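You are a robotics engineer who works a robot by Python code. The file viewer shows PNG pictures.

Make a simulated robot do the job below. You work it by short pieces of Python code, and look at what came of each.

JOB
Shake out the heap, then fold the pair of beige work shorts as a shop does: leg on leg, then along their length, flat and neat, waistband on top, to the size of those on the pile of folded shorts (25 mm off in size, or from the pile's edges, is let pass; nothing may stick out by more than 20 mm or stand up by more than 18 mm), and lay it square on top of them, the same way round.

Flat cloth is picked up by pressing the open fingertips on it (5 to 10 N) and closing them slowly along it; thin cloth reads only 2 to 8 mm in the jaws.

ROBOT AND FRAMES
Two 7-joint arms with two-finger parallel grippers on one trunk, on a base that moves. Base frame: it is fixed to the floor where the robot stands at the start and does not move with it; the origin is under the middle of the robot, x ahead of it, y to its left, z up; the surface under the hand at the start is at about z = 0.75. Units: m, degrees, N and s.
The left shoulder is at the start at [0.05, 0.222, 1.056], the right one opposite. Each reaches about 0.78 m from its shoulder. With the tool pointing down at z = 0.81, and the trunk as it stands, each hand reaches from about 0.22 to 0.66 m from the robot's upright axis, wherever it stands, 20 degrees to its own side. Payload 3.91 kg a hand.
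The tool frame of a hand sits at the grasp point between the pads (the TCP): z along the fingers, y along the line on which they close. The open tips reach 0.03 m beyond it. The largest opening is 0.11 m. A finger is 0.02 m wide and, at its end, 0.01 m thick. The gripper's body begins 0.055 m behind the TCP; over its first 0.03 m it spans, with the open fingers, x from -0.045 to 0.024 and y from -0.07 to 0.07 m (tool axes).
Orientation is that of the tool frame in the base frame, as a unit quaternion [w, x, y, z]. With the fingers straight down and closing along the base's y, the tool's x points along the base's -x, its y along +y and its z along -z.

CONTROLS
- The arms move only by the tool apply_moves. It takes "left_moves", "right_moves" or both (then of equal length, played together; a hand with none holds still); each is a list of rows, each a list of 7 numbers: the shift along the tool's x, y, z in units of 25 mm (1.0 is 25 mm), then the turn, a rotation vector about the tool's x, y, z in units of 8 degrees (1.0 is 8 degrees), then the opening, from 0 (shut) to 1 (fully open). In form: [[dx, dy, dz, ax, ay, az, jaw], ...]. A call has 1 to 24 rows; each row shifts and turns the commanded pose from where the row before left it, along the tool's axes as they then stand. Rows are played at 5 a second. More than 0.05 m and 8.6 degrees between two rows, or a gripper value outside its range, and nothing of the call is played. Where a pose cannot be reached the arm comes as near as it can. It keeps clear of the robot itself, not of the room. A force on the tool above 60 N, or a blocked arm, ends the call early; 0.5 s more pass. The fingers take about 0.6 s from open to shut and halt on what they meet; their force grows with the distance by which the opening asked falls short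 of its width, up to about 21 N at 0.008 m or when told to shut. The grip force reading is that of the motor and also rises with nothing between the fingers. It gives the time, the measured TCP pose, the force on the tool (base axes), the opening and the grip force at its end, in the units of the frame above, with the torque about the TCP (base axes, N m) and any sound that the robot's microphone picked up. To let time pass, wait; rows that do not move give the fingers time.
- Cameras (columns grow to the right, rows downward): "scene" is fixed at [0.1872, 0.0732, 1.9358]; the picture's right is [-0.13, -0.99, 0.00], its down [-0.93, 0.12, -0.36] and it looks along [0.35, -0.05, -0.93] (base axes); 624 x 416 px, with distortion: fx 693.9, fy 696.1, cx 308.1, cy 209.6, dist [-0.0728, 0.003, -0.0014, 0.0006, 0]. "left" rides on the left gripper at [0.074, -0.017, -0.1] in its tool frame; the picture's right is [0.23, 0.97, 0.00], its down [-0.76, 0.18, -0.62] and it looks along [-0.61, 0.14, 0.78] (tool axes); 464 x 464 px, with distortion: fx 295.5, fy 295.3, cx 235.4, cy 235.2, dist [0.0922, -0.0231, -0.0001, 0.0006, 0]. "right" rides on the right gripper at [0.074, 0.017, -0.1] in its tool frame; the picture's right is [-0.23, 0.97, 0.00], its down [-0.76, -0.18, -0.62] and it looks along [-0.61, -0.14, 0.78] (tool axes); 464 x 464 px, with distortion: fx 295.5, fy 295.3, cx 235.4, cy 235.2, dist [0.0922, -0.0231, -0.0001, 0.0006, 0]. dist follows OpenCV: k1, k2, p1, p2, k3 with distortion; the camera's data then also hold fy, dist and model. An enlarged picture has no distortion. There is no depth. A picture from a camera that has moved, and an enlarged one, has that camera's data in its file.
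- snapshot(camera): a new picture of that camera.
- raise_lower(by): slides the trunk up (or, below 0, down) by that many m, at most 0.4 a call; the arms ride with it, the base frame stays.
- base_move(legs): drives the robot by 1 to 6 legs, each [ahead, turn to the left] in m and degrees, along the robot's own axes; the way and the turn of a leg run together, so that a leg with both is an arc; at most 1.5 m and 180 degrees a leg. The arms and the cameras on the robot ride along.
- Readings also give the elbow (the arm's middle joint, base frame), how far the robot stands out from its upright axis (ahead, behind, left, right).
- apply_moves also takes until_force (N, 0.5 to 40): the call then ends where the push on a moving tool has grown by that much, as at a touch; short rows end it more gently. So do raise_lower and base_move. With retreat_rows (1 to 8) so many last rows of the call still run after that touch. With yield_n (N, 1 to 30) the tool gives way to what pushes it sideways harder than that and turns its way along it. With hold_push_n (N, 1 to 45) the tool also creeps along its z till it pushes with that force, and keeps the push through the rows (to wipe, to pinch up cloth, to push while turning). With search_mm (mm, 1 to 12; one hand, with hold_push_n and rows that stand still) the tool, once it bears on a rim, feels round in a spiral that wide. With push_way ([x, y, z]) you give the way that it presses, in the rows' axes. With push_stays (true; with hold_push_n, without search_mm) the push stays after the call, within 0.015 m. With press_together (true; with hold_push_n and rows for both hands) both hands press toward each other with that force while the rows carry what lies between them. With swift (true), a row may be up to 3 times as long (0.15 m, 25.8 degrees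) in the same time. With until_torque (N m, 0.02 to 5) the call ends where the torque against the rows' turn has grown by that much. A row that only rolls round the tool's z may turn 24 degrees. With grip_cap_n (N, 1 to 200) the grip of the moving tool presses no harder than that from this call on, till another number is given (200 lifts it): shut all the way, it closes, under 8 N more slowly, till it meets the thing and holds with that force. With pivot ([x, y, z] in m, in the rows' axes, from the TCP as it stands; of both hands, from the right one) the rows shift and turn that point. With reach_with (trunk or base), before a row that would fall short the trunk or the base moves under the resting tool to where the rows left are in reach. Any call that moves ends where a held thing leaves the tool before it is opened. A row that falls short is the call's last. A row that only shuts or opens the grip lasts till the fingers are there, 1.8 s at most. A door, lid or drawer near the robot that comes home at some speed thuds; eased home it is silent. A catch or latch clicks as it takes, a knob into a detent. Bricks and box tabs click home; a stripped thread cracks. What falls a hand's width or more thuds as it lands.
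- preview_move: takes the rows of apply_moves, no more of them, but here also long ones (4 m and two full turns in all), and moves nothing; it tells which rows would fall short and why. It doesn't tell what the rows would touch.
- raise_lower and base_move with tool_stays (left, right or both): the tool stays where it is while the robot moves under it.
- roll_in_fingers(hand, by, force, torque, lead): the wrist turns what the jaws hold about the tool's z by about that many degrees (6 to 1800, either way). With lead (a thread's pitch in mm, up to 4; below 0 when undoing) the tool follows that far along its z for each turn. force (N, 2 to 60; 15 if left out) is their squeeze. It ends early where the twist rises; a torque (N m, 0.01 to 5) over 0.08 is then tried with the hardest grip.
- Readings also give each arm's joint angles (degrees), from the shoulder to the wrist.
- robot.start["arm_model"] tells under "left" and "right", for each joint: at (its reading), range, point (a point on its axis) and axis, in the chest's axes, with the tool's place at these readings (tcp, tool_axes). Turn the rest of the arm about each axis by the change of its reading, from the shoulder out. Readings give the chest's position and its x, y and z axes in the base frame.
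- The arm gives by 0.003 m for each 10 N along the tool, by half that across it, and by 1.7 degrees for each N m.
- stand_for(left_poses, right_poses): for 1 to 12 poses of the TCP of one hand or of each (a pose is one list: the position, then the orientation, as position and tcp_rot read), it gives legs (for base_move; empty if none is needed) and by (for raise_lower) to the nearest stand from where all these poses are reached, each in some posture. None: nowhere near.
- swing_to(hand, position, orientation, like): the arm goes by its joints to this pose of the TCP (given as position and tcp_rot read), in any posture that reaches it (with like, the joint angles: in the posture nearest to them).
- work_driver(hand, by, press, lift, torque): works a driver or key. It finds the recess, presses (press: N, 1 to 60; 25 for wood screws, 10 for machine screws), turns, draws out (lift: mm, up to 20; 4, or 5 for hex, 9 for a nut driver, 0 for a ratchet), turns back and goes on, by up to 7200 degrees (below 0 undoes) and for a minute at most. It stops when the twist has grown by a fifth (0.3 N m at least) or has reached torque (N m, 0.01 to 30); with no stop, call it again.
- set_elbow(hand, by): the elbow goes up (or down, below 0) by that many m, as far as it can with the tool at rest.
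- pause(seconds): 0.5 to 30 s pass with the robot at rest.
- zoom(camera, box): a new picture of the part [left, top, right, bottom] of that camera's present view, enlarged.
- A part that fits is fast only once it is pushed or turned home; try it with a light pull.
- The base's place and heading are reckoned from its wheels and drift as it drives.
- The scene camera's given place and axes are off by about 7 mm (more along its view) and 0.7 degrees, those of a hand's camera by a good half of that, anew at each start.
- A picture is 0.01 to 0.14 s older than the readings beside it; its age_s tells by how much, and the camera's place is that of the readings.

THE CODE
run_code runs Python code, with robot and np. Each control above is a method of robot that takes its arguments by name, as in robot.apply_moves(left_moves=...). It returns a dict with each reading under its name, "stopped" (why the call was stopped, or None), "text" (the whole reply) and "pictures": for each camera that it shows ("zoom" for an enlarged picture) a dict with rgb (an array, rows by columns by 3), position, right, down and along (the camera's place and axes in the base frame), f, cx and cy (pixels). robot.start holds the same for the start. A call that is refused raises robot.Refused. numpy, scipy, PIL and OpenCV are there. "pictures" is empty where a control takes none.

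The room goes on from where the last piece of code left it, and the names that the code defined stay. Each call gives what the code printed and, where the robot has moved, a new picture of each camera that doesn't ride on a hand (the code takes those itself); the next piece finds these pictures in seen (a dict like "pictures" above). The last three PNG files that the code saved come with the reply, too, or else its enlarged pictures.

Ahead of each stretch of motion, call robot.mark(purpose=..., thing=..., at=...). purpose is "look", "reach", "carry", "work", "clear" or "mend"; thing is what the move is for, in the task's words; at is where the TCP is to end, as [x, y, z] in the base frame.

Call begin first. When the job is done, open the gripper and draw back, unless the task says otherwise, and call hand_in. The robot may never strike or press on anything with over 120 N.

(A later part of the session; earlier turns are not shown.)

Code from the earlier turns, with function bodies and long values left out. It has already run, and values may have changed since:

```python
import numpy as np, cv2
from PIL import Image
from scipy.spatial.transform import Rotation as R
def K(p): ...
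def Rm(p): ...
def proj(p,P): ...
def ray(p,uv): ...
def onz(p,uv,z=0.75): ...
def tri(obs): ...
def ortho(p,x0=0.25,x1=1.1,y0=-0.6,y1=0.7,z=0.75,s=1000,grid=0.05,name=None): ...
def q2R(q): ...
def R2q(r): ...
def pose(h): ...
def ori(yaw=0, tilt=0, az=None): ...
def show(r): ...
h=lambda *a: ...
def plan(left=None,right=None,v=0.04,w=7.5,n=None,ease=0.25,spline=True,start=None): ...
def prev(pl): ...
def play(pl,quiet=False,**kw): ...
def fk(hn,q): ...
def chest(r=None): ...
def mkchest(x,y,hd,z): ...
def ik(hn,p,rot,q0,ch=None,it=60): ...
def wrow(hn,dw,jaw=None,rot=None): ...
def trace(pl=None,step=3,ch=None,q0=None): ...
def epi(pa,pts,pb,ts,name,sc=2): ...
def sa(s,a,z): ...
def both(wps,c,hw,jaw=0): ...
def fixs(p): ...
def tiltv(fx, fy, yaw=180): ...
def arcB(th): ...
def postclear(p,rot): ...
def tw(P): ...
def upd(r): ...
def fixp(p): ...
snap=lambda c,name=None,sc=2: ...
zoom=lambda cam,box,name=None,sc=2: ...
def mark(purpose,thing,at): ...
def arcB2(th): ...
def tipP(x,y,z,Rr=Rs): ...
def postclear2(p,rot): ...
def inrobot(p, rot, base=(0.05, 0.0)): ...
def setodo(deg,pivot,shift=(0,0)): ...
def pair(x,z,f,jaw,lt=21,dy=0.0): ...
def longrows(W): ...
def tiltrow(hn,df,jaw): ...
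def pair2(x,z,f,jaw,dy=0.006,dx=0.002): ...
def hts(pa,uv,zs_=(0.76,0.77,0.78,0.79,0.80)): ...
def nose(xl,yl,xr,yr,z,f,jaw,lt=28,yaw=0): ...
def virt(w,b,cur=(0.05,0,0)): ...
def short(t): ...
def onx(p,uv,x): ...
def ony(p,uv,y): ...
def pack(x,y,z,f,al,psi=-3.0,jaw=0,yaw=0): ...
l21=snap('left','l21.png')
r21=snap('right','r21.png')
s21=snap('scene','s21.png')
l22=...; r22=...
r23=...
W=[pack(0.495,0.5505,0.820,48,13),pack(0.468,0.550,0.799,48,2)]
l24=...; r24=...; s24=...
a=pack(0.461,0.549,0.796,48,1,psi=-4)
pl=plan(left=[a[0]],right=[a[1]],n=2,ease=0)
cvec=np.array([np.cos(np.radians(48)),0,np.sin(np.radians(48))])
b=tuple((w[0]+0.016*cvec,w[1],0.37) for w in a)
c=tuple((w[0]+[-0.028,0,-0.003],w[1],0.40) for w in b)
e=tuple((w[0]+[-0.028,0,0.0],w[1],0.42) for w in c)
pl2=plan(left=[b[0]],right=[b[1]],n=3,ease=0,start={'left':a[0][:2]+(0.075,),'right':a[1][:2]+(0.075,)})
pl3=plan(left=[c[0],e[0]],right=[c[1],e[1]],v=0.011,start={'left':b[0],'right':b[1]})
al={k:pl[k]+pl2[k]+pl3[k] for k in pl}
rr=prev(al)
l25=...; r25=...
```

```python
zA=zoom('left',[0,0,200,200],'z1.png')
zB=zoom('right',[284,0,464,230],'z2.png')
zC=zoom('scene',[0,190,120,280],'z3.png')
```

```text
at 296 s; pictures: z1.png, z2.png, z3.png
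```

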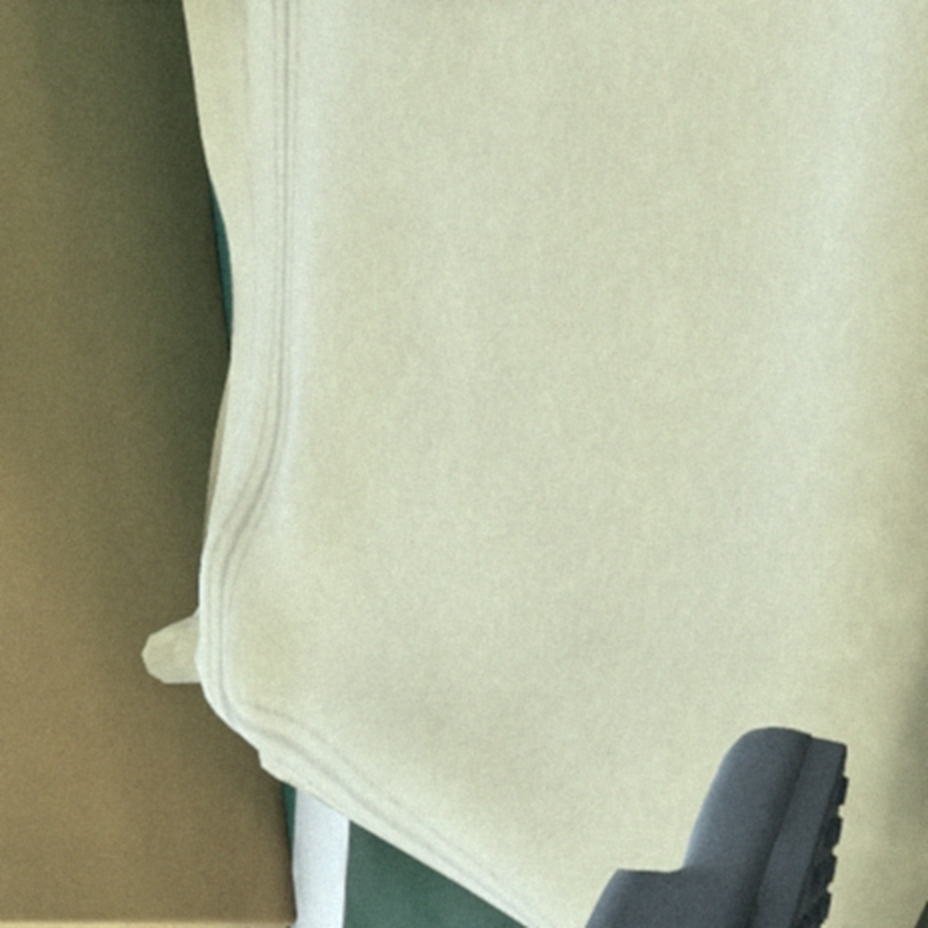

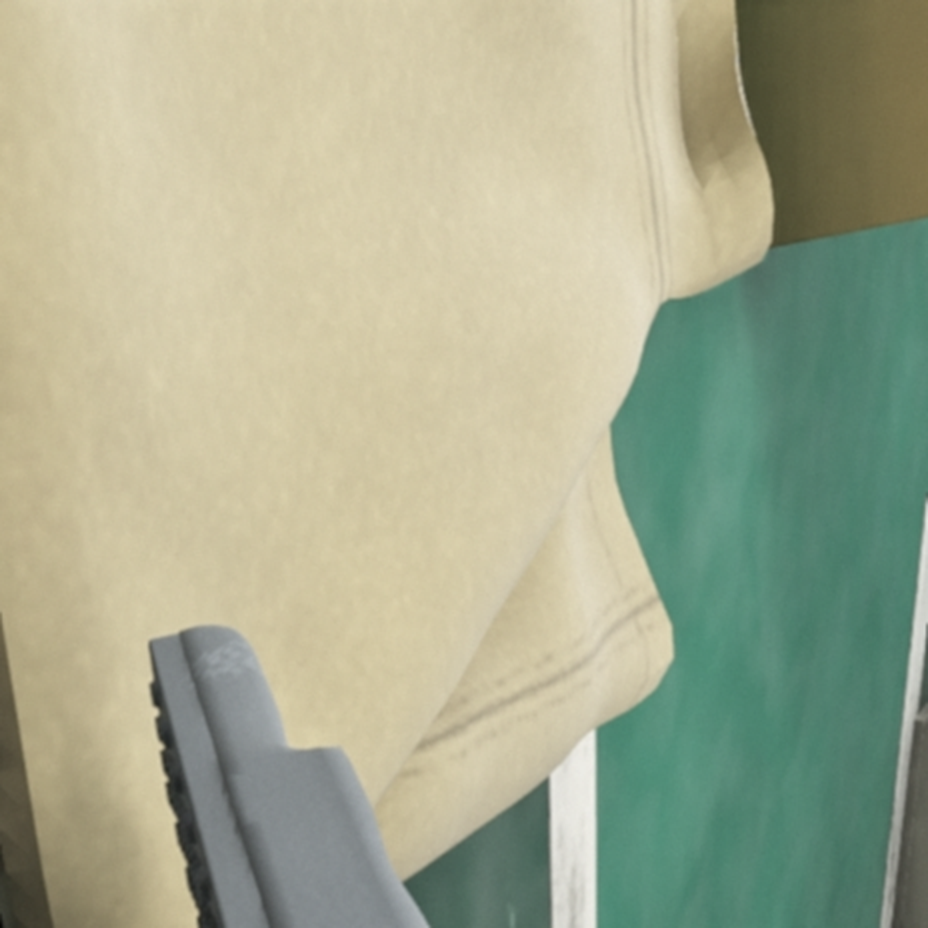

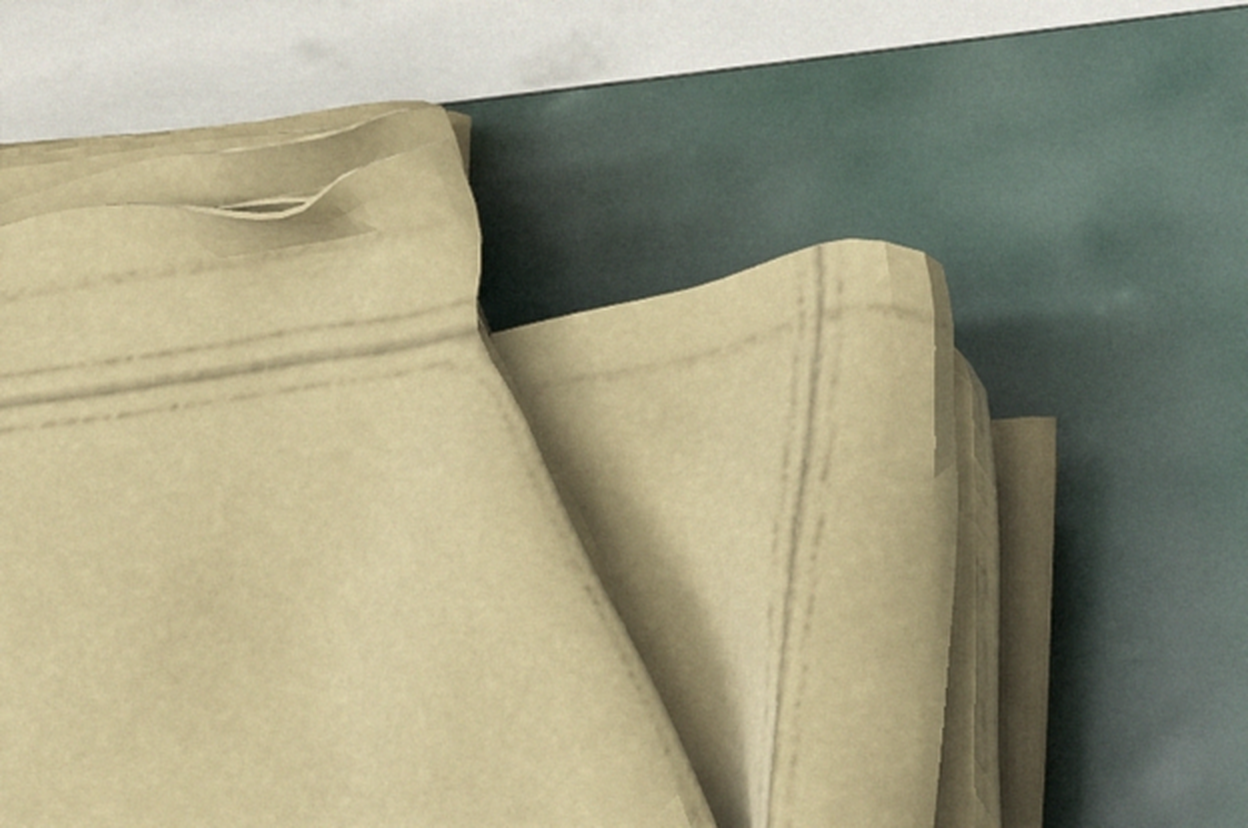

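```python
from scipy.optimize import least_squares
def adj(p,v,od):
    B=np.stack([p['right'],p['down'],p['along']],1); Rc=R.from_rotvec(np.radians(v[:3])).as_matrix(); B2=B@Rc
    Z=R.from_euler('z',od[2],degrees=True); c0=np.array([0.55,0.55,0])
    q=dict(p); q['position']=Z.apply(np.array(p['position'])+B@v[3:6]-c0)+c0+[od[0],od[1],0]
    for i,k in enumerate(('right','down','along')): q[k]=Z.apply(B2[:,i])
    return q
obsL=[(l25,[(863,0),(680,485)],0.368),(l25,[(908,0),(695,525)],0.360),(l25,[(157,360),(145,555)],0.711),(l25,[(133,345),(127,555)],0.7475),
      (l22,[(750,648),(800,535)],0.711),(l22,[(692,635),(925,85)],0.7475),(l24,[(196,380),(182,560)],0.711),(l24,[(169,360),(160,560)],0.7475),(l24,[(925,543),(862,665)],0.368),(zA,[(349,825),(346,925)],0.711)]
obsR=[(r25,[(0,112),(218,540)],0.368),(r25,[(0,203),(205,585)],0.360),(r25,[(749,385),(750,548)],0.711),(r25,[(773,370),(773,545)],0.7475),
      (r22,[(0,297),(190,636)],0.711),(r22,[(0,105),(255,628)],0.7475),(zB,[(549,780),(551,925)],0.711),(zB,[(595,735),(597,925)],0.7475)]
ptsO=[((l21,h(381,283)),'L',[0.876,0.476,0.75]),((r23,h(487,247)),'R',[0.876,0.476,0.75])]
def res(x):
    out=[]
    for ob,v in((obsL,x[:6]),(obsR,x[6:12])):
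        for p,uv,X in ob:
            q=adj(p,v,x[12:15]); d=ray(q,[h(*u) for u in uv])
            n=np.cross([0,1,0],np.array([X,0,0.75])-q['position']); n/=np.linalg.norm(n)
            out+=list(np.degrees(d@n/np.linalg.norm(d,axis=1))/0.12)
    for (p,uv),s_,P in ptsO:
        q=adj(p,x[:6] if s_=='L' else x[6:12],x[12:15]); out+=list((proj(q,np.array(P))[0]-uv)/1.5)
    for uvl,uvr,uvs in(((670,313),(152,46),(189,459)),((703,294),(136,86),(213,472))):
        X,e=tri([(adj(l21,x[:6],x[12:15]),h(*uvl)),(adj(r21,x[6:12],x[12:15]),h(*uvr)),(s21,h(*uvs))])
        for pp,uv in((adj(l21,x[:6],x[12:15]),uvl),(adj(r21,x[6:12],x[12:15]),uvr),(s21,uvs)): out+=list((proj(pp,X)[0]-h(*uv))/0.8)
    out+=list(x[[0,1,2,6,7,8]]/0.4)+list(x[[3,4,5,9,10,11]]/0.003)+[x[12]/0.01,x[13]/0.01,x[14]/1]
    return np.array(out)
sol=least_squares(res,np.zeros(15),x_scale=[1,1,1,.005,.005,.005]*2+[.005,.005,1]); CAL=sol.x; print(np.round(CAL,4),np.round(sol.fun[:-15],1))
cL=lambda p: adj(p,CAL[:6],CAL[12:15]); cR=lambda p: adj(p,CAL[6:12],CAL[12:15])
print('pile hem corners',[np.round(tri([(cL(l21),h(*a)),(cR(r21),h(*b)),(s21,h(*c))])[0],4) for a,b,c in(((670,313),(152,46),(189,459)),((703,294),(136,86),(213,472)))])
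for nm,a,b in(('hem seam end',(821,247),(657,600)),('hem corner',(925,252),(672,655)),('waist seam right end',(474,325),(665,298)),('waist corner R',(440,143),(770,245)),('waist curl',(265,217),(741,85)),('hem stitch x seam',(819,315),(618,623))):
    X,e=tri([(zC,h(*a)),(cR(zB),h(*b))]); print(nm,np.round(X,4),e)
print('left tip of waist',[np.round(onx(cL(zA),[h(143,655)],x),3).tolist() for x in(0.68,0.69)])
print('left seam hump',[np.round(onx(cL(zA),[h(197,650),h(215,650),h(240,712),h(280,400),h(283,100)],x),3).tolist() for x in(0.645,)])
```

```text
[-9.6250e-01 -1.4850e-01  4.0800e-02  5.0000e-03  1.4800e-02  7.1000e-03
  3.9121e+00 -6.5500e-01  1.6966e+00  3.5000e-03  1.4100e-02 -9.1000e-03
  7.5000e-03 -1.8700e-02  4.3900e-02] [ -0.2   0.6   0.3  -1.2  -0.2  -1.4  -0.7   0.3  -1.   -2.1   2.5  -1.2
   0.4  -1.2  -0.1   0.1  -0.8   0.9  -0.2   0.3   1.2  -0.2   2.3   0.4
  -7.6   1.3  -8.1   0.1  -0.5  -3.3  -2.9  -2.   -7.   -3.5  -7.4  -3.6
  -2.4  -1.7  75.2 -26.   -2.4  -1.   -2.    7.6  -4.   -0.1  -2.4  -0.9
  -1.2   8.   -4.4   0.2]
pile hem corners [array([0.6316, 0.4021, 0.7836]), array([0.6187, 0.3836, 0.7769])]
hem seam end [0.6421 0.4078 0.8168] [array([7.2, 2.5]), array([ 3. , -5.8])]
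hem corner [0.6397 0.3916 0.8184] [array([-2.7, -0.9]), array([-1.1,  2.1])]
waist seam right end [0.6332 0.4714 0.8235] [array([4.9, 0.8]), array([ 1.8, -4.6])]
waist corner R [0.6669 0.475  0.8333] [array([2.8, 0.4]), array([ 1.1, -2.6])]
waist curl [0.657  0.507  0.8315] [array([5.7, 0.3]), array([ 2.1, -5.9])]
hem stitch x seam [0.6288 0.4079 0.8136] [array([11.2,  4.2]), array([ 4.8, -9.2])]
left tip of waist [[[0.68, 0.663, 0.807]], [[0.69, 0.664, 0.804]]]
left seam hump [[[0.645, 0.655, 0.807], [0.645, 0.655, 0.804], [0.645, 0.667, 0.799], [0.645, 0.605, 0.793], [0.645, 0.554, 0.794]]]
at 296 s; pictures: none, as the robot has not moved
```

```python
ptsO=[((l21,h(381,283)),'L',[0.876,0.476,0.75]),((r23,h(737,170)),'R',[0.876,0.476,0.75])]
sol=least_squares(res,np.zeros(15),x_scale=[1,1,1,.005,.005,.005]*2+[.005,.005,1],loss='soft_l1'); CAL=sol.x; print(np.round(CAL,4),np.round(sol.fun[:-15],1))
print('pile hem corners',[np.round(tri([(cL(l21),h(*a)),(cR(r21),h(*b)),(s21,h(*c))])[0],4) for a,b,c in(((670,313),(152,46),(189,459)),((703,294),(136,86),(213,472)))])
for nm,a,b in(('hem seam end',(821,247),(657,600)),('hem corner',(925,252),(672,655)),('waist seam right end',(474,325),(665,298)),('waist corner R',(440,143),(770,245)),('waist curl',(265,217),(741,85)),('hem stitch x seam',(819,315),(618,623))):
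    X,e=tri([(zC,h(*a)),(cR(zB),h(*b))]); print(nm,np.round(X,4),e)
print('left tip of waist',[np.round(onx(cL(zA),[h(143,655)],x),3).tolist() for x in(0.675,0.685)])
print('left seam hump',[np.round(onx(cL(zA),[h(197,650),h(215,650),h(240,712),h(280,400),h(283,100)],x),3).tolist() for x in(0.642,)])
print('seam in scene',np.round(onz(zC,[h(5,404),h(240,368)],0.795),3).tolist())
print('seam in right cam',np.round(onx(cR(zB),[h(638,20),h(648,130),h(660,230)],0.642),3).tolist())
print('nose R end outline',np.round(ony(cR(r25),[h(497,500),h(525,531),h(555,523),h(583,503)],0.408),3).tolist())
print('pile noses R',np.round(onx(cR(r25),[h(420,460),h(440,462),h(460,497),h(480,490)],0.436),3).tolist())
```

```text
[-1.227e-01  1.777e-01  2.819e-01  4.000e-03 -8.000e-04  2.600e-03
  5.300e-03  1.844e-01  2.125e-01 -1.700e-03  2.000e-04  1.200e-03
  4.200e-03 -1.100e-03  5.105e-01] [-0.3  0.2  0.5 -1.4 -0.4 -0.5 -0.8  1.4 -0.7 -1.5  2.9 -0.2  0.2 -0.4
 -0.2  1.1 -0.2  1.2 -0.4  0.3  0.7 -0.2 -0.2 -0.6 -0.2  1.  -0.8 -0.8
  0.7 -0.3 -0.1  1.   0.2  0.4  0.  -0.4 -1.5  0.2  0.3 -0.2  0.  -0.2
 -0.1 -0.5  0.1  0.1 -0.3 -0.1  0.   0.8 -0.4  0.2]
pile hem corners [array([0.6344, 0.3992, 0.7732]), array([0.6215, 0.3803, 0.7677])]
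hem seam end [0.6496 0.4152 0.8019] [array([-0.4, -0.1]), array([-0.1,  0.3])]
hem corner [0.6473 0.3986 0.8041] [array([-10.6,  -4.3]), array([-5.1,  8.1])]
waist seam right end [0.6415 0.4807 0.8048] [array([-2. , -0.3]), array([-0.9,  1.9])]
waist corner R [0.676  0.4845 0.8141] [array([-3.7, -0.5]), array([-1.7,  3.4])]
waist curl [0.6663 0.5172 0.8106] [array([0.3, 0.1]), array([ 0.2, -0.3])]
hem stitch x seam [0.6361 0.4152 0.7989] [array([3.6, 1.5]), array([ 1.8, -2.8])]
left tip of waist [[[0.675, 0.66, 0.809]], [[0.685, 0.661, 0.806]]]
left seam hump [[[0.642, 0.653, 0.809], [0.642, 0.652, 0.806], [0.642, 0.664, 0.801], [0.642, 0.603, 0.796], [0.642, 0.552, 0.797]]]
seam in scene [[0.641, 0.572, 0.795], [0.642, 0.528, 0.795]]
seam in right cam [[0.642, 0.532, 0.799], [0.642, 0.513, 0.801], [0.642, 0.494, 0.804]]
nose R end outline [[0.446, 0.408, 0.779], [0.435, 0.408, 0.8], [0.443, 0.408, 0.806], [0.456, 0.408, 0.807]]
pile noses R [[0.436, 0.424, 0.756], [0.436, 0.425, 0.767], [0.436, 0.413, 0.773], [0.436, 0.418, 0.784]]
at 296 s; pictures: none, as the robot has not moved
```

```python
def avgzoom(cam,box,n=4):
    acc=None
    for i in range(n):
        q=robot.zoom(camera=cam,box=[int(b) for b in box])['pictures']['zoom']
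        g=q['rgb'].astype(np.float32); g=g/g.mean()
        acc=g if acc is None else acc+g
    q=fixp(dict(q)); q['g']=(acc/n).mean(2)
    return cL(q) if cam=='left' else cR(q) if cam=='right' else q
def orth(q,X,Y,Z):
    P=np.c_[X.ravel(),Y.ravel(),np.broadcast_to(Z,X.shape).ravel()]
    uv=proj(q,P).astype(np.float32).reshape(*X.shape,2)
    front=(((P-q['position'])@np.array(q['along']))>0).reshape(X.shape)
    im=cv2.remap(q['g'],uv[...,0],uv[...,1],cv2.INTER_LINEAR,borderValue=0)
    H_,W_=q['g'].shape; m=(uv[...,0]>1)&(uv[...,0]<W_-2)&(uv[...,1]>1)&(uv[...,1]<H_-2)&front
    return im,m
def mosaic(Q,X,Y,Z,s1=1.0,s2=5):
    acc=np.zeros(X.shape,np.float32); w=np.zeros(X.shape,np.float32)
    for q in Q:
        im,m=orth(q,X,Y,Z); m=m.astype(np.float32); L=np.log(np.maximum(im,1e-3))*m
        b=lambda a,s: cv2.GaussianBlur(a,(0,0),s)
        hp=b(L,s1)/np.maximum(b(m,s1),1e-3)-b(L,s2)/np.maximum(b(m,s2),1e-3)
        acc+=np.clip(hp,-0.02,0.02)*m; w+=m
    return acc/np.maximum(w,1),w>0
import time; t0=time.time()
QL=[avgzoom('left',b) for b in([20,0,180,160],[130,0,290,160],[60,120,220,280])]
QR=[avgzoom('right',b) for b in([170,0,330,160],[290,0,450,160],[230,120,410,300])]
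QS=[avgzoom('scene',b) for b in([0,195,135,285],[0,270,135,360])]
print(time.time()-t0)
xs=np.arange(0.72,0.41,-0.001); ys=np.arange(0.71,0.36,-0.001); Y,X=np.meshgrid(ys,xs)
ims=[mosaic(Q,X,Y,0.80)[0] for Q in(QL,QR,QS)]
Image.fromarray(np.clip(128+np.hstack(ims)*9000,0,255).astype(np.uint8)).resize((1575,465)).save('z1.png')
```

```text
7.1932408809661865
at 296 s; pictures: z1.png
```

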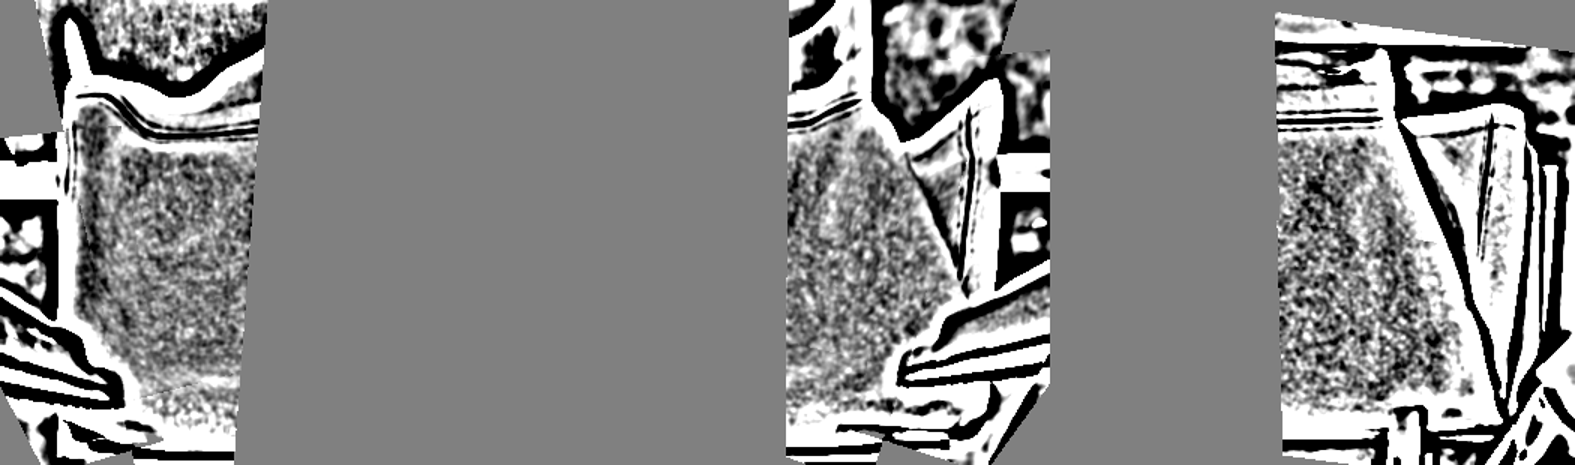

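```python
def sweep(QA,QB,X,Y,zs_,win=6,s1=0.8,s2=3):
    C=[]
    for z in zs_:
        a,ma=mosaic(QA,X,Y,z,s1,s2); b,mb=mosaic(QB,X,Y,z,s1,s2); m=(ma&mb).astype(np.float32)
        g=lambda t: cv2.GaussianBlur(t.astype(np.float32),(0,0),win)
        n=lambda t: t/np.sqrt(cv2.GaussianBlur(t*t,(0,0),2)+1e-7)
        a=n(a)*m; b=n(b)*m; w=np.maximum(g(m),1e-3); ua=g(a)/w; ub=g(b)/w
        c=(g(a*b)/w-ua*ub)/np.sqrt(np.maximum((g(a*a)/w-ua**2)*(g(b*b)/w-ub**2),1e-6)); c[(w<0.6)|(m==0)]=-1; C.append(c)
    C=np.array(C); return zs_[C.argmax(0)],C.max(0),C
def showmap(Zm,Cm,name,th=0.35,lo=0.785,hi=0.82,k=3):
    col=cv2.applyColorMap(np.clip((Zm-lo)/(hi-lo)*255,0,255).astype(np.uint8),cv2.COLORMAP_TURBO)[...,::-1].copy(); col[Cm<th]=40
    im=cv2.resize(col,None,fx=k,fy=k,interpolation=cv2.INTER_NEAREST)
    for i in range(10,Zm.shape[0],20):
        cv2.putText(im,f'{xs[i]:.2f}',(2,i*k+4),0,0.4,(255,255,255),1)
        for j in range(10,Zm.shape[1],20):
            if i==10: cv2.putText(im,f'{ys[j]:.2f}',(j*k-14,10),0,0.4,(255,255,255),1)
            if Cm[i,j]>=th: cv2.putText(im,f'{Zm[i,j]*1000:.0f}',(j*k-12,i*k+4),0,0.42,(0,0,0),1)
    Image.fromarray(im).save(name)
ZS=np.arange(0.775,0.8251,0.001)
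Z1,C1,_=sweep(QR,QS,X,Y,ZS); Z2,C2,_=sweep(QL,QS,X,Y,ZS)
Zm=np.where(C1>C2,Z1,Z2); Cm=np.maximum(C1,C2); showmap(Zm,Cm,'z1.png')
```

```text
at 296 s; pictures: z1.png
```

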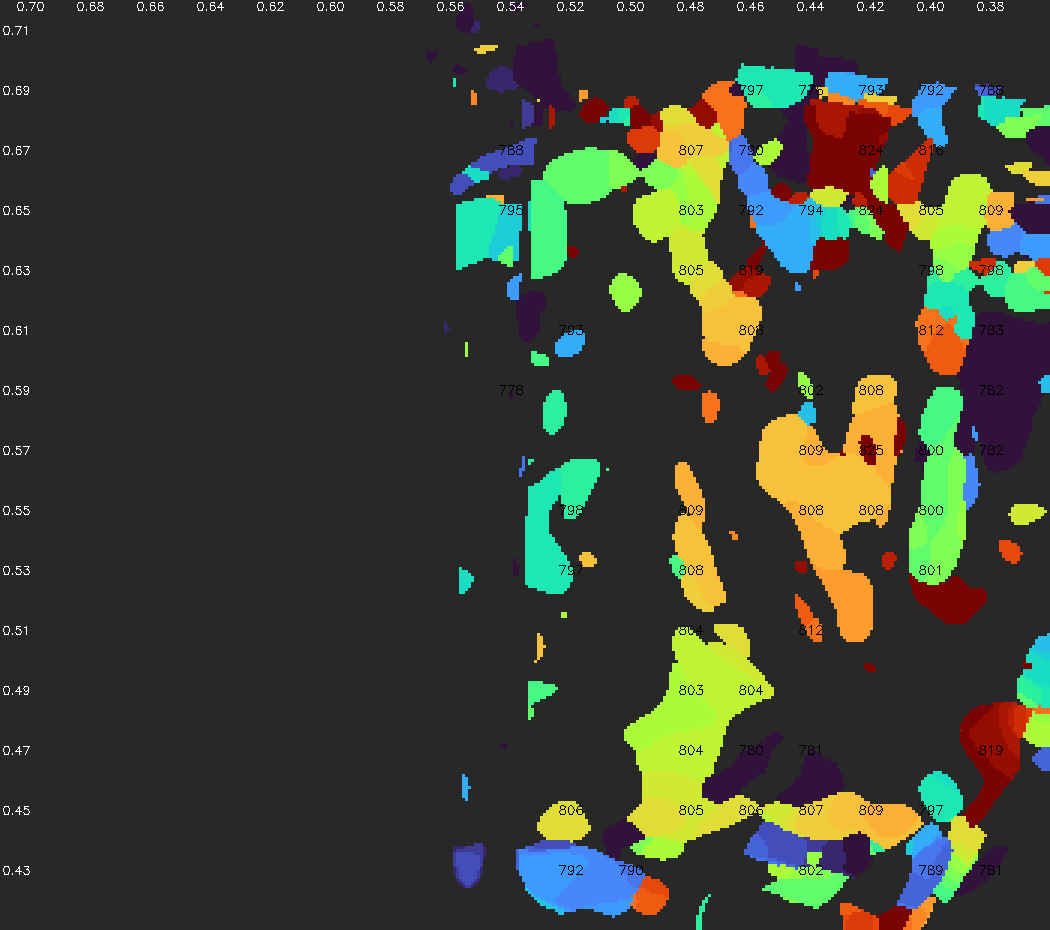

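```python
def pat(x,y,z,f,lt,hn,jaw=0):
    Rr=R.from_euler('y',-f,degrees=True)*R.from_euler('x',-lt if hn=='left' else lt,degrees=True)*ori(90 if hn=='left' else -90,0,0)
    return (tipP(x,y,z,Rr),Rr,jaw)
WL=[pat(0.42,0.637,0.845,42,18,'left',0.35),pat(0.53,0.645,0.865,28,14,'left',0.15),pat(0.645,0.655,0.85,16,10,'left',0)]
WR=[pat(0.43,0.465,0.845,42,13,'right',0.35),pat(0.53,0.475,0.865,28,15,'right',0.15),pat(0.645,0.49,0.85,16,16,'right',0)]
print(short(robot.preview_move(**longrows(list(zip(WL,WR))+[(pat(0.675,0.662,0.78,16,10,'left'),pat(0.672,0.49,0.775,16,16,'right'))]))['text']))
pl=plan(left=WL,right=WR,v=0.03)
rr=prev(pl)
if 'every row' in rr['text']:
    mark('reach','waistband of the folded shorts',pat(0.668,0.66,0.785,16,10,'left')[0])
    r=play(pl)
    l26=snap('left','l26.png'); r26=snap('right','r26.png')
```

```text
OK
12 rows: every row is in reach
t 299.1 stopped None base [0.0663, 0.3462, 10.5] chest z 1.0585
  left [0.637  0.6598 0.879 ] z [ 0.27 -0.18 -0.95] y [-0.96  0.   -0.27] F [2.0, -0.4, 0.8] w 0.0 gf 15.8 q [94.1, 32.9, -98.1, 62.0, -79.1, 68.3, -74.3] el [0.306, 0.765, 1.074]
  right [0.6373 0.4807 0.877 ] z [ 0.26  0.28 -0.92] y [ 0.96 -0.01  0.27] F [-0.4, -0.1, -1.3] w 0.0 gf 16.7 q [90.0, 7.4, -91.3, 63.0, -97.1, 67.7, -24.4] el [0.452, 0.173, 1.058]
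["left joints allow a turn about the tool's z of: [90.0, -250.0]", "right joints allow a turn about the tool's z of: [200.0, -140.0]"]
at 299 s; pictures: scene, l26.png, r26.png
```

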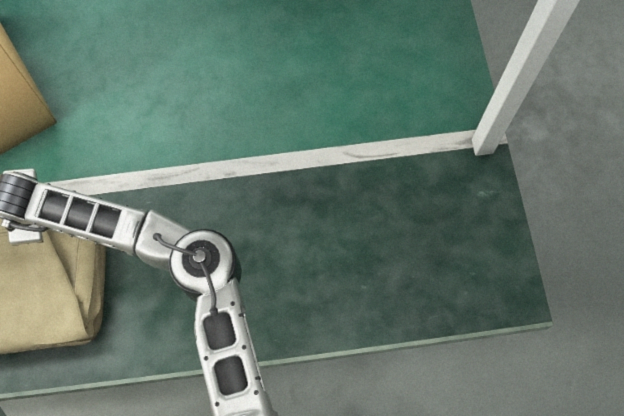

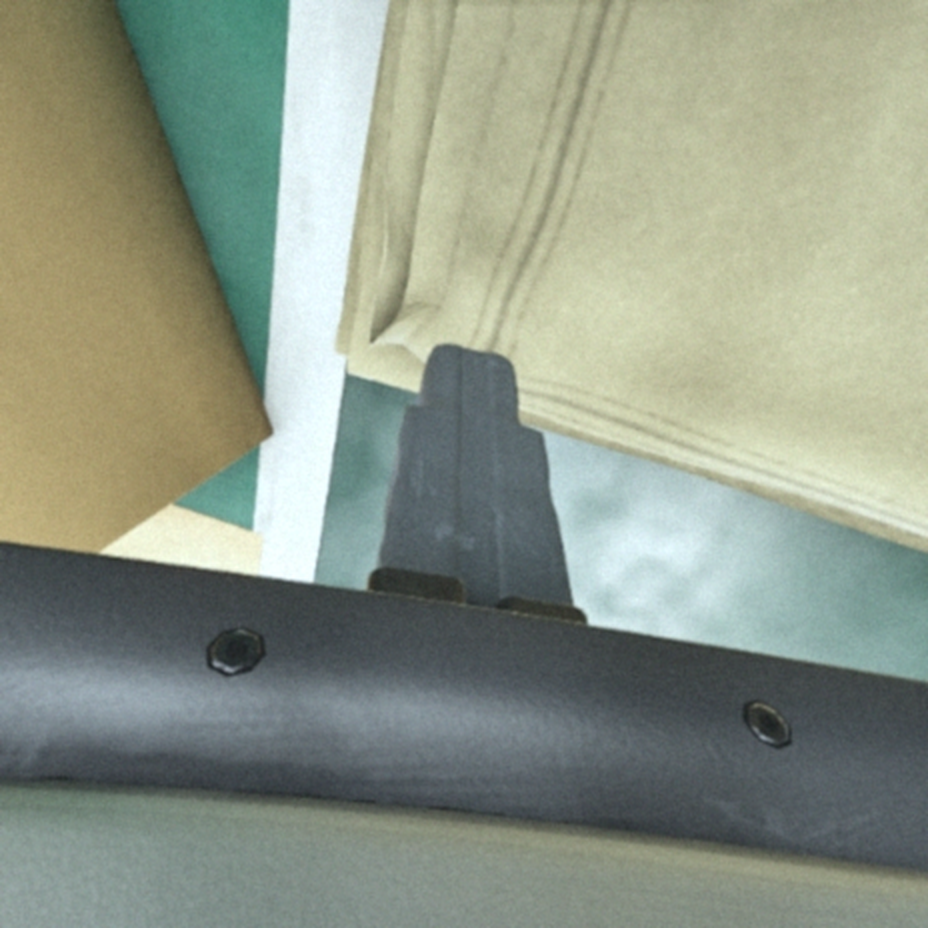

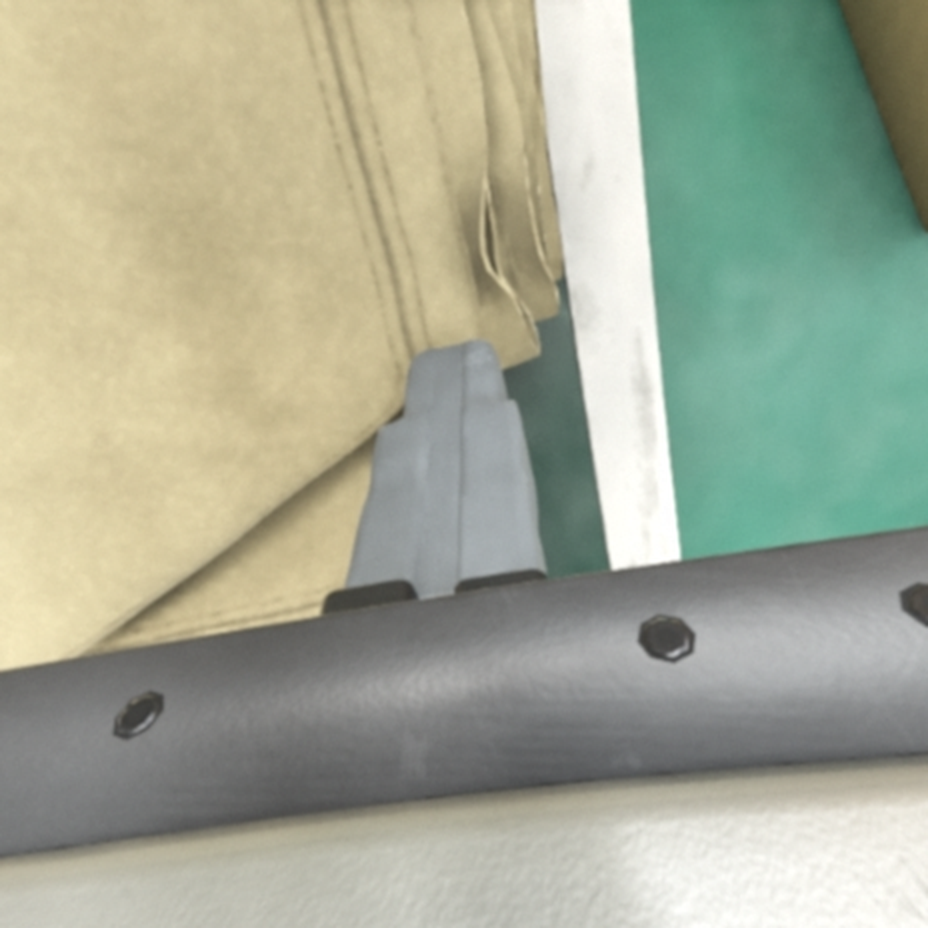

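```python
QL2=[avgzoom('left',b) for b in([160,0,360,200],[290,0,464,174],[280,120,464,304])]
QR2=[avgzoom('right',b) for b in([100,0,300,200],[0,0,170,170],[0,150,200,350])]
ZS=np.arange(0.780,0.8221,0.001)
def sweep2(pairs,win=7):
    Cs=None
    for A,B in pairs:
        _,_,C=sweep(A,B,X,Y,ZS,win=win,s1=1.0,s2=4)
        v=(C>-1).astype(np.float32); Cs=(C*v,v) if Cs is None else (Cs[0]+C*v,Cs[1]+v)
    C=Cs[0]/np.maximum(Cs[1],1); C[Cs[1]==0]=-1
    return ZS[C.argmax(0)],C.max(0)
Zm,Cm=sweep2([(QL,QL2),(QR,QR2),(QL2,QS),(QR2,QS)]); showmap(Zm,Cm,'z1.png',th=0.25)
zD=zoom('left',[150,100,270,220],'z2.png'); zE=zoom('right',[180,70,310,200],'z3.png')
```

```text
at 299 s; pictures: z1.png, z2.png, z3.png
```

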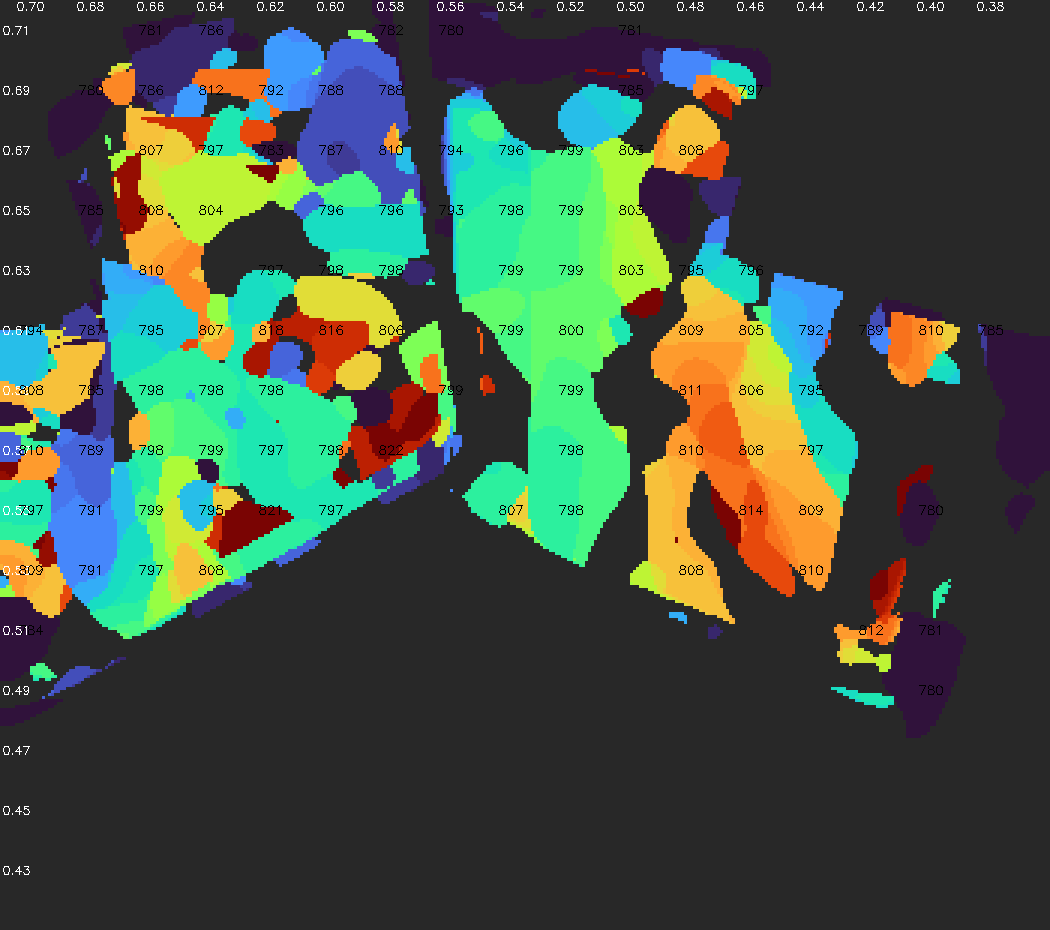

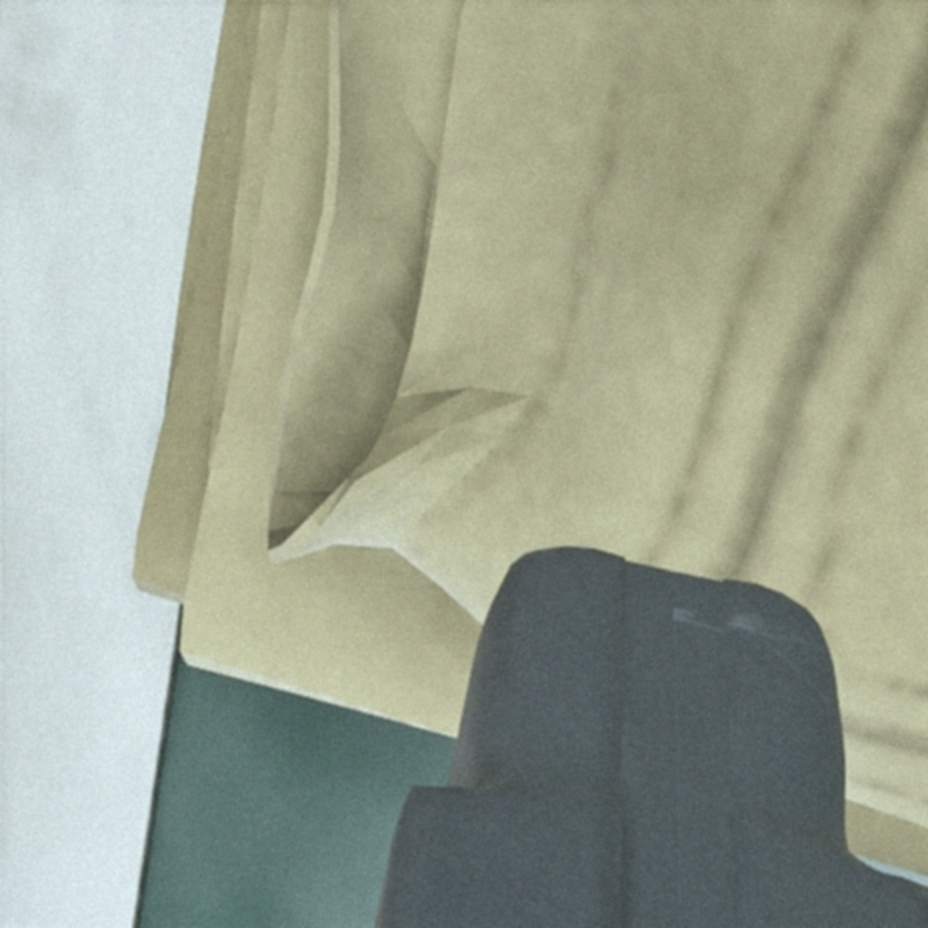

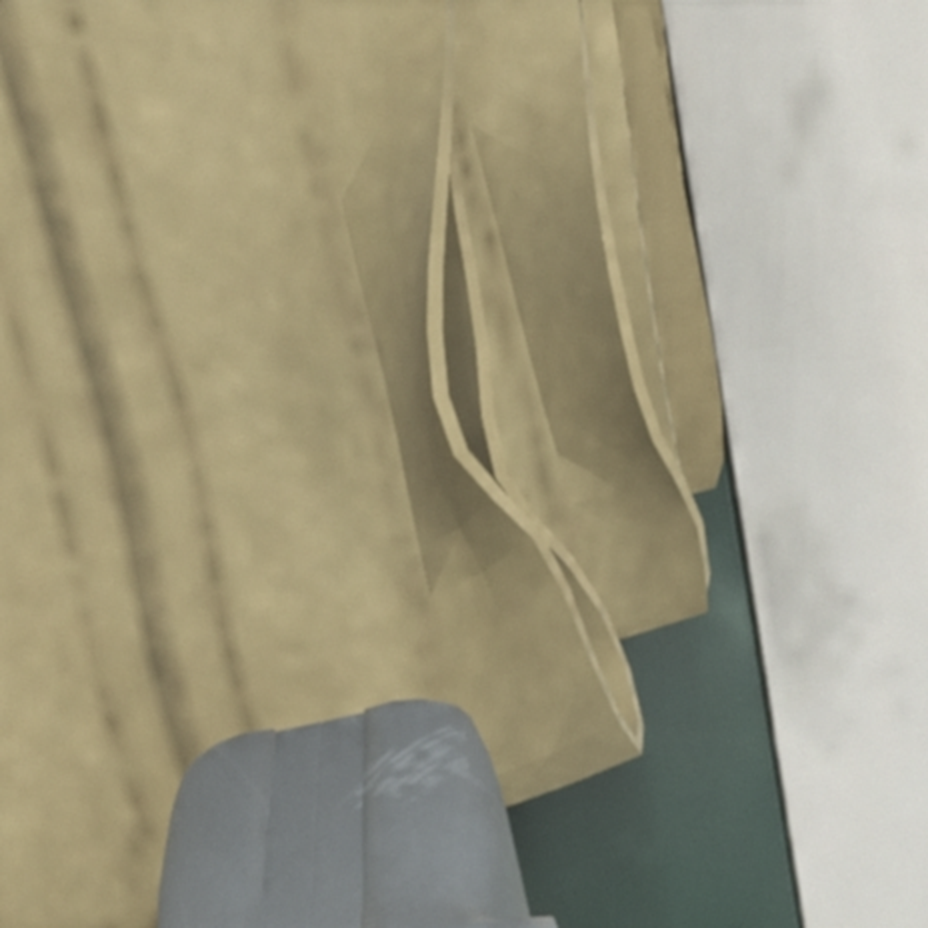

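```python
print('left tip',tri([(cL(zA),h(146,660)),(cL(zD),h(274,555))]))
print('left tip crest',tri([(cL(zA),h(150,637)),(cL(zD),h(345,485))]))
print('right corner',tri([(cR(zB),h(768,255)),(cR(zE),h(640,750))]))
print('right corner top',tri([(cR(zB),h(772,205)),(cR(zE),h(590,680))]))
print('curl',tri([(cR(zB),h(741,85)),(cR(zE),h(436,380))]))
print('pile top far-left corner',tri([(cL(l22),h(822,523)),(cL(zD),h(183,660))]))
print('pile low far-left corner',tri([(cL(l22),h(807,508)),(cL(zD),h(135,583))]))
print('my left edge',np.round(onz(cL(zD),[h(395,548),h(483,622),h(848,800)],0.795),3).tolist(),np.round(onz(cL(l26),[h(700,468),h(925,535)],0.795),3).tolist())
print('pile left edge',np.round(onz(cL(l26),[h(410,390),h(700,478),h(925,550)],0.775),3).tolist())
print('far edge mine',np.round(onz(cL(l26),[h(423,0),h(385,270)],0.79),3).tolist(),np.round(onz(cR(zE),[h(585,0),h(706,608)],0.792),3).tolist())
```

```text
left tip (array([0.68365538, 0.66351626, 0.8063875 ]), [array([-1.4,  3.8]), array([  2.2, -10.7])])
left tip crest (array([0.67850914, 0.6568627 , 0.80683661]), [array([-0.6,  1.8]), array([ 1. , -5.1])])
right corner (array([0.67719941, 0.48350976, 0.81409949]), [array([0.1, 0.4]), array([-0.3, -1.2])])
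right corner top (array([0.6734202 , 0.49208557, 0.81566378]), [array([0.6, 3.6]), array([-2.2, -8.6])])
curl (array([0.66673241, 0.51697806, 0.81042581]), [array([0. , 0.5]), array([-0.3, -1.3])])
pile top far-left corner (array([0.70295811, 0.69164285, 0.77228159]), [array([-0.1, -0.9]), array([1.3, 4.5])])
pile low far-left corner (array([0.71362188, 0.68938943, 0.76141001]), [array([-0.1, -1. ]), array([1.3, 5.2])])
my left edge [[0.677, 0.665, 0.795], [0.668, 0.67, 0.795], [0.632, 0.675, 0.795]] [[0.57, 0.677, 0.795], [0.501, 0.677, 0.795]]
pile left edge [[0.677, 0.689, 0.775], [0.563, 0.688, 0.775], [0.486, 0.69, 0.775]]
far edge mine [[0.689, 0.575, 0.79], [0.689, 0.645, 0.79]] [[0.691, 0.544, 0.792], [0.693, 0.49, 0.792]]
at 299 s; pictures: none, as the robot has not moved
```

```python
print('pile corners in zC',np.round((proj(zC,np.array([[0.6344,0.3992,0.7732],[0.6215,0.3803,0.7677]]))+0.25)*2))
for z in(0.772,0.778,0.785): print(z,'my lower leg',np.round(onz(zC,[h(958,350),h(985,395),h(995,480),h(1000,600),h(1000,800)],z),3).tolist())
print('my upper leg',np.round(onz(zC,[h(945,275),h(957,450),h(950,650),h(940,820)],0.795),3).tolist())
print('pile',np.round(onz(zC,[h(1056,418),h(1050,600),h(1044,800)],0.766),3).tolist())
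zF=zoom('scene',[40,230,150,360],'z1.png')
```

```text
pile corners in zC [[ 949.  359.]
 [1056.  418.]]
0.772 my lower leg [[0.637, 0.398, 0.772], [0.627, 0.393, 0.772], [0.609, 0.391, 0.772], [0.584, 0.391, 0.772], [0.544, 0.392, 0.772]]
0.778 my lower leg [[0.634, 0.396, 0.778], [0.624, 0.391, 0.778], [0.607, 0.39, 0.778], [0.582, 0.389, 0.778], [0.542, 0.391, 0.778]]
0.785 my lower leg [[0.632, 0.394, 0.785], [0.622, 0.389, 0.785], [0.604, 0.388, 0.785], [0.58, 0.388, 0.785], [0.54, 0.389, 0.785]]
my upper leg [[0.643, 0.393, 0.795], [0.607, 0.392, 0.795], [0.568, 0.394, 0.795], [0.535, 0.397, 0.795]]
pile [[0.622, 0.381, 0.766], [0.585, 0.383, 0.766], [0.545, 0.385, 0.766]]
at 299 s; pictures: z1.png
```

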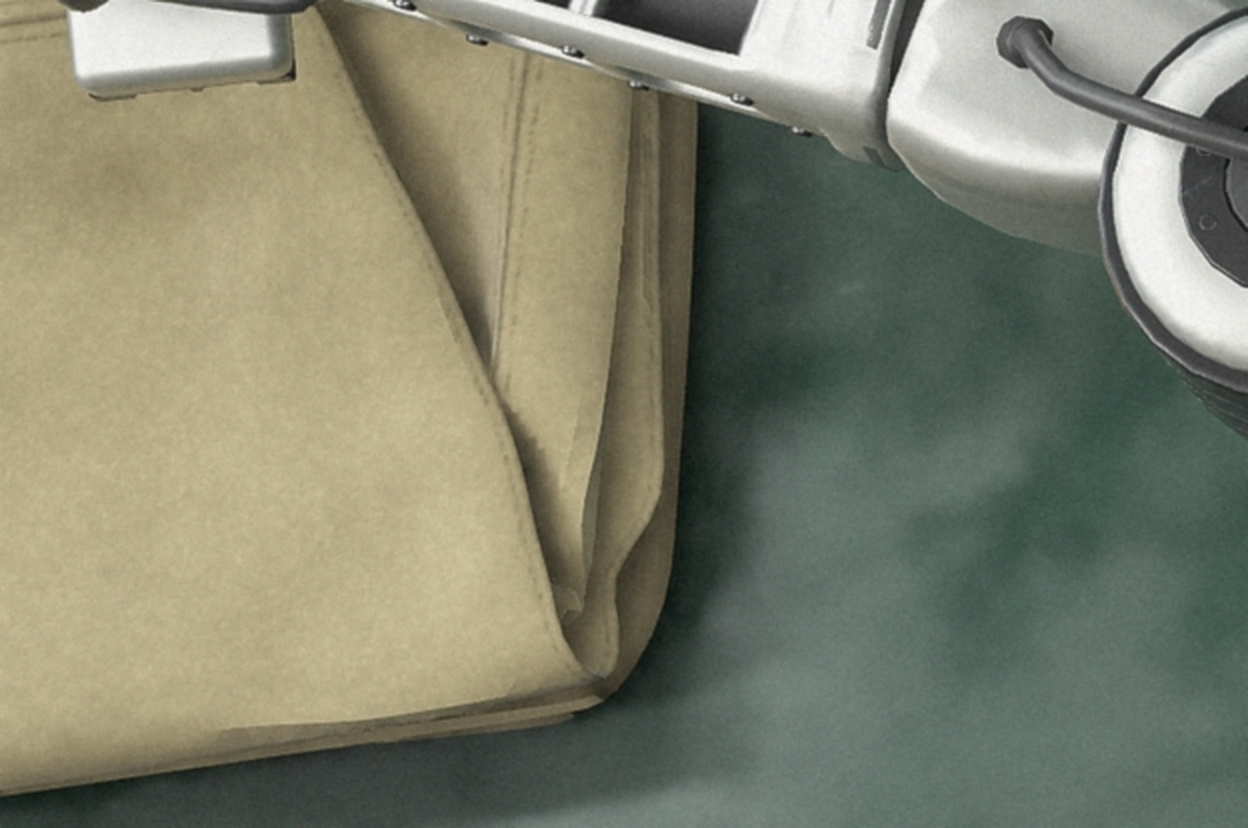

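```python
def down_way(a):
    w=a[1].inv().apply([0,0,-1]); return [float(x) for x in w]
HL,HR=WL[-1],WR[-1]
aL=pat(0.652,0.655,0.797,15,12,'left'); aR=pat(0.672,0.497,0.790,15,14,'right')
uL=pat(0.651,0.655,0.825,15,11,'left'); uR=pat(0.670,0.496,0.825,15,15,'right')
pl=plan(left=[uL,aL],right=[uR,aR],v=0.016)
rr=prev(pl)
if 'every row' in rr['text']:
    mark('work','pat the waistband of the folded shorts flat',aR[0])
    r=play(pl,quiet=True)
    pw=np.array(down_way(aR)); pw[1]=0; pw/=np.linalg.norm(pw)
    still=[[0,0,0,0,0,0,0]]*8
    r=play({'left_moves':still,'right_moves':still},hold_push_n=14,push_way=[float(x) for x in pw])
    for hn in('left','right'):
        p,rot=pose(hn); print(hn,'tip',np.round(p+0.03*rot.apply([0,0,1]),4))
    l27=snap('left','l27.png'); r27=snap('right','r27.png')
```

```text
6 rows: every row is in reach
["left joints allow a turn about the tool's z of: [90.0, -260.0]", "right joints allow a turn about the tool's z of: [210.0, -130.0]"]
t 302.4 stopped None base [0.0663, 0.3462, 10.5] chest z 1.0586
  left [0.6468 0.6619 0.8181] z [ 0.26 -0.2  -0.94] y [-0.96 -0.01 -0.27] F [-1.5, 0.8, 13.7] w 0.0 gf 16.6 q [86.5, 29.2, -97.2, 53.2, -78.2, 63.6, -80.2] el [0.318, 0.749, 1.039]
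  right [0.6652 0.4902 0.8179] z [ 0.25  0.25 -0.94] y [0.96 0.   0.26] F [-3.1, -1.1, 13.3] w 0.0 gf 16.9 q [83.8, -1.7, -92.6, 43.3, -96.9, 63.7, -35.3] el [0.441, 0.219, 1.026]
["left joints allow a turn about the tool's z of: [90.0, -260.0]", "right joints allow a turn about the tool's z of: [210.0, -130.0]"]
left tip [0.6546 0.6558 0.7898]
right tip [0.6728 0.4976 0.7898]
at 302 s; pictures: scene, l27.png, r27.png
```

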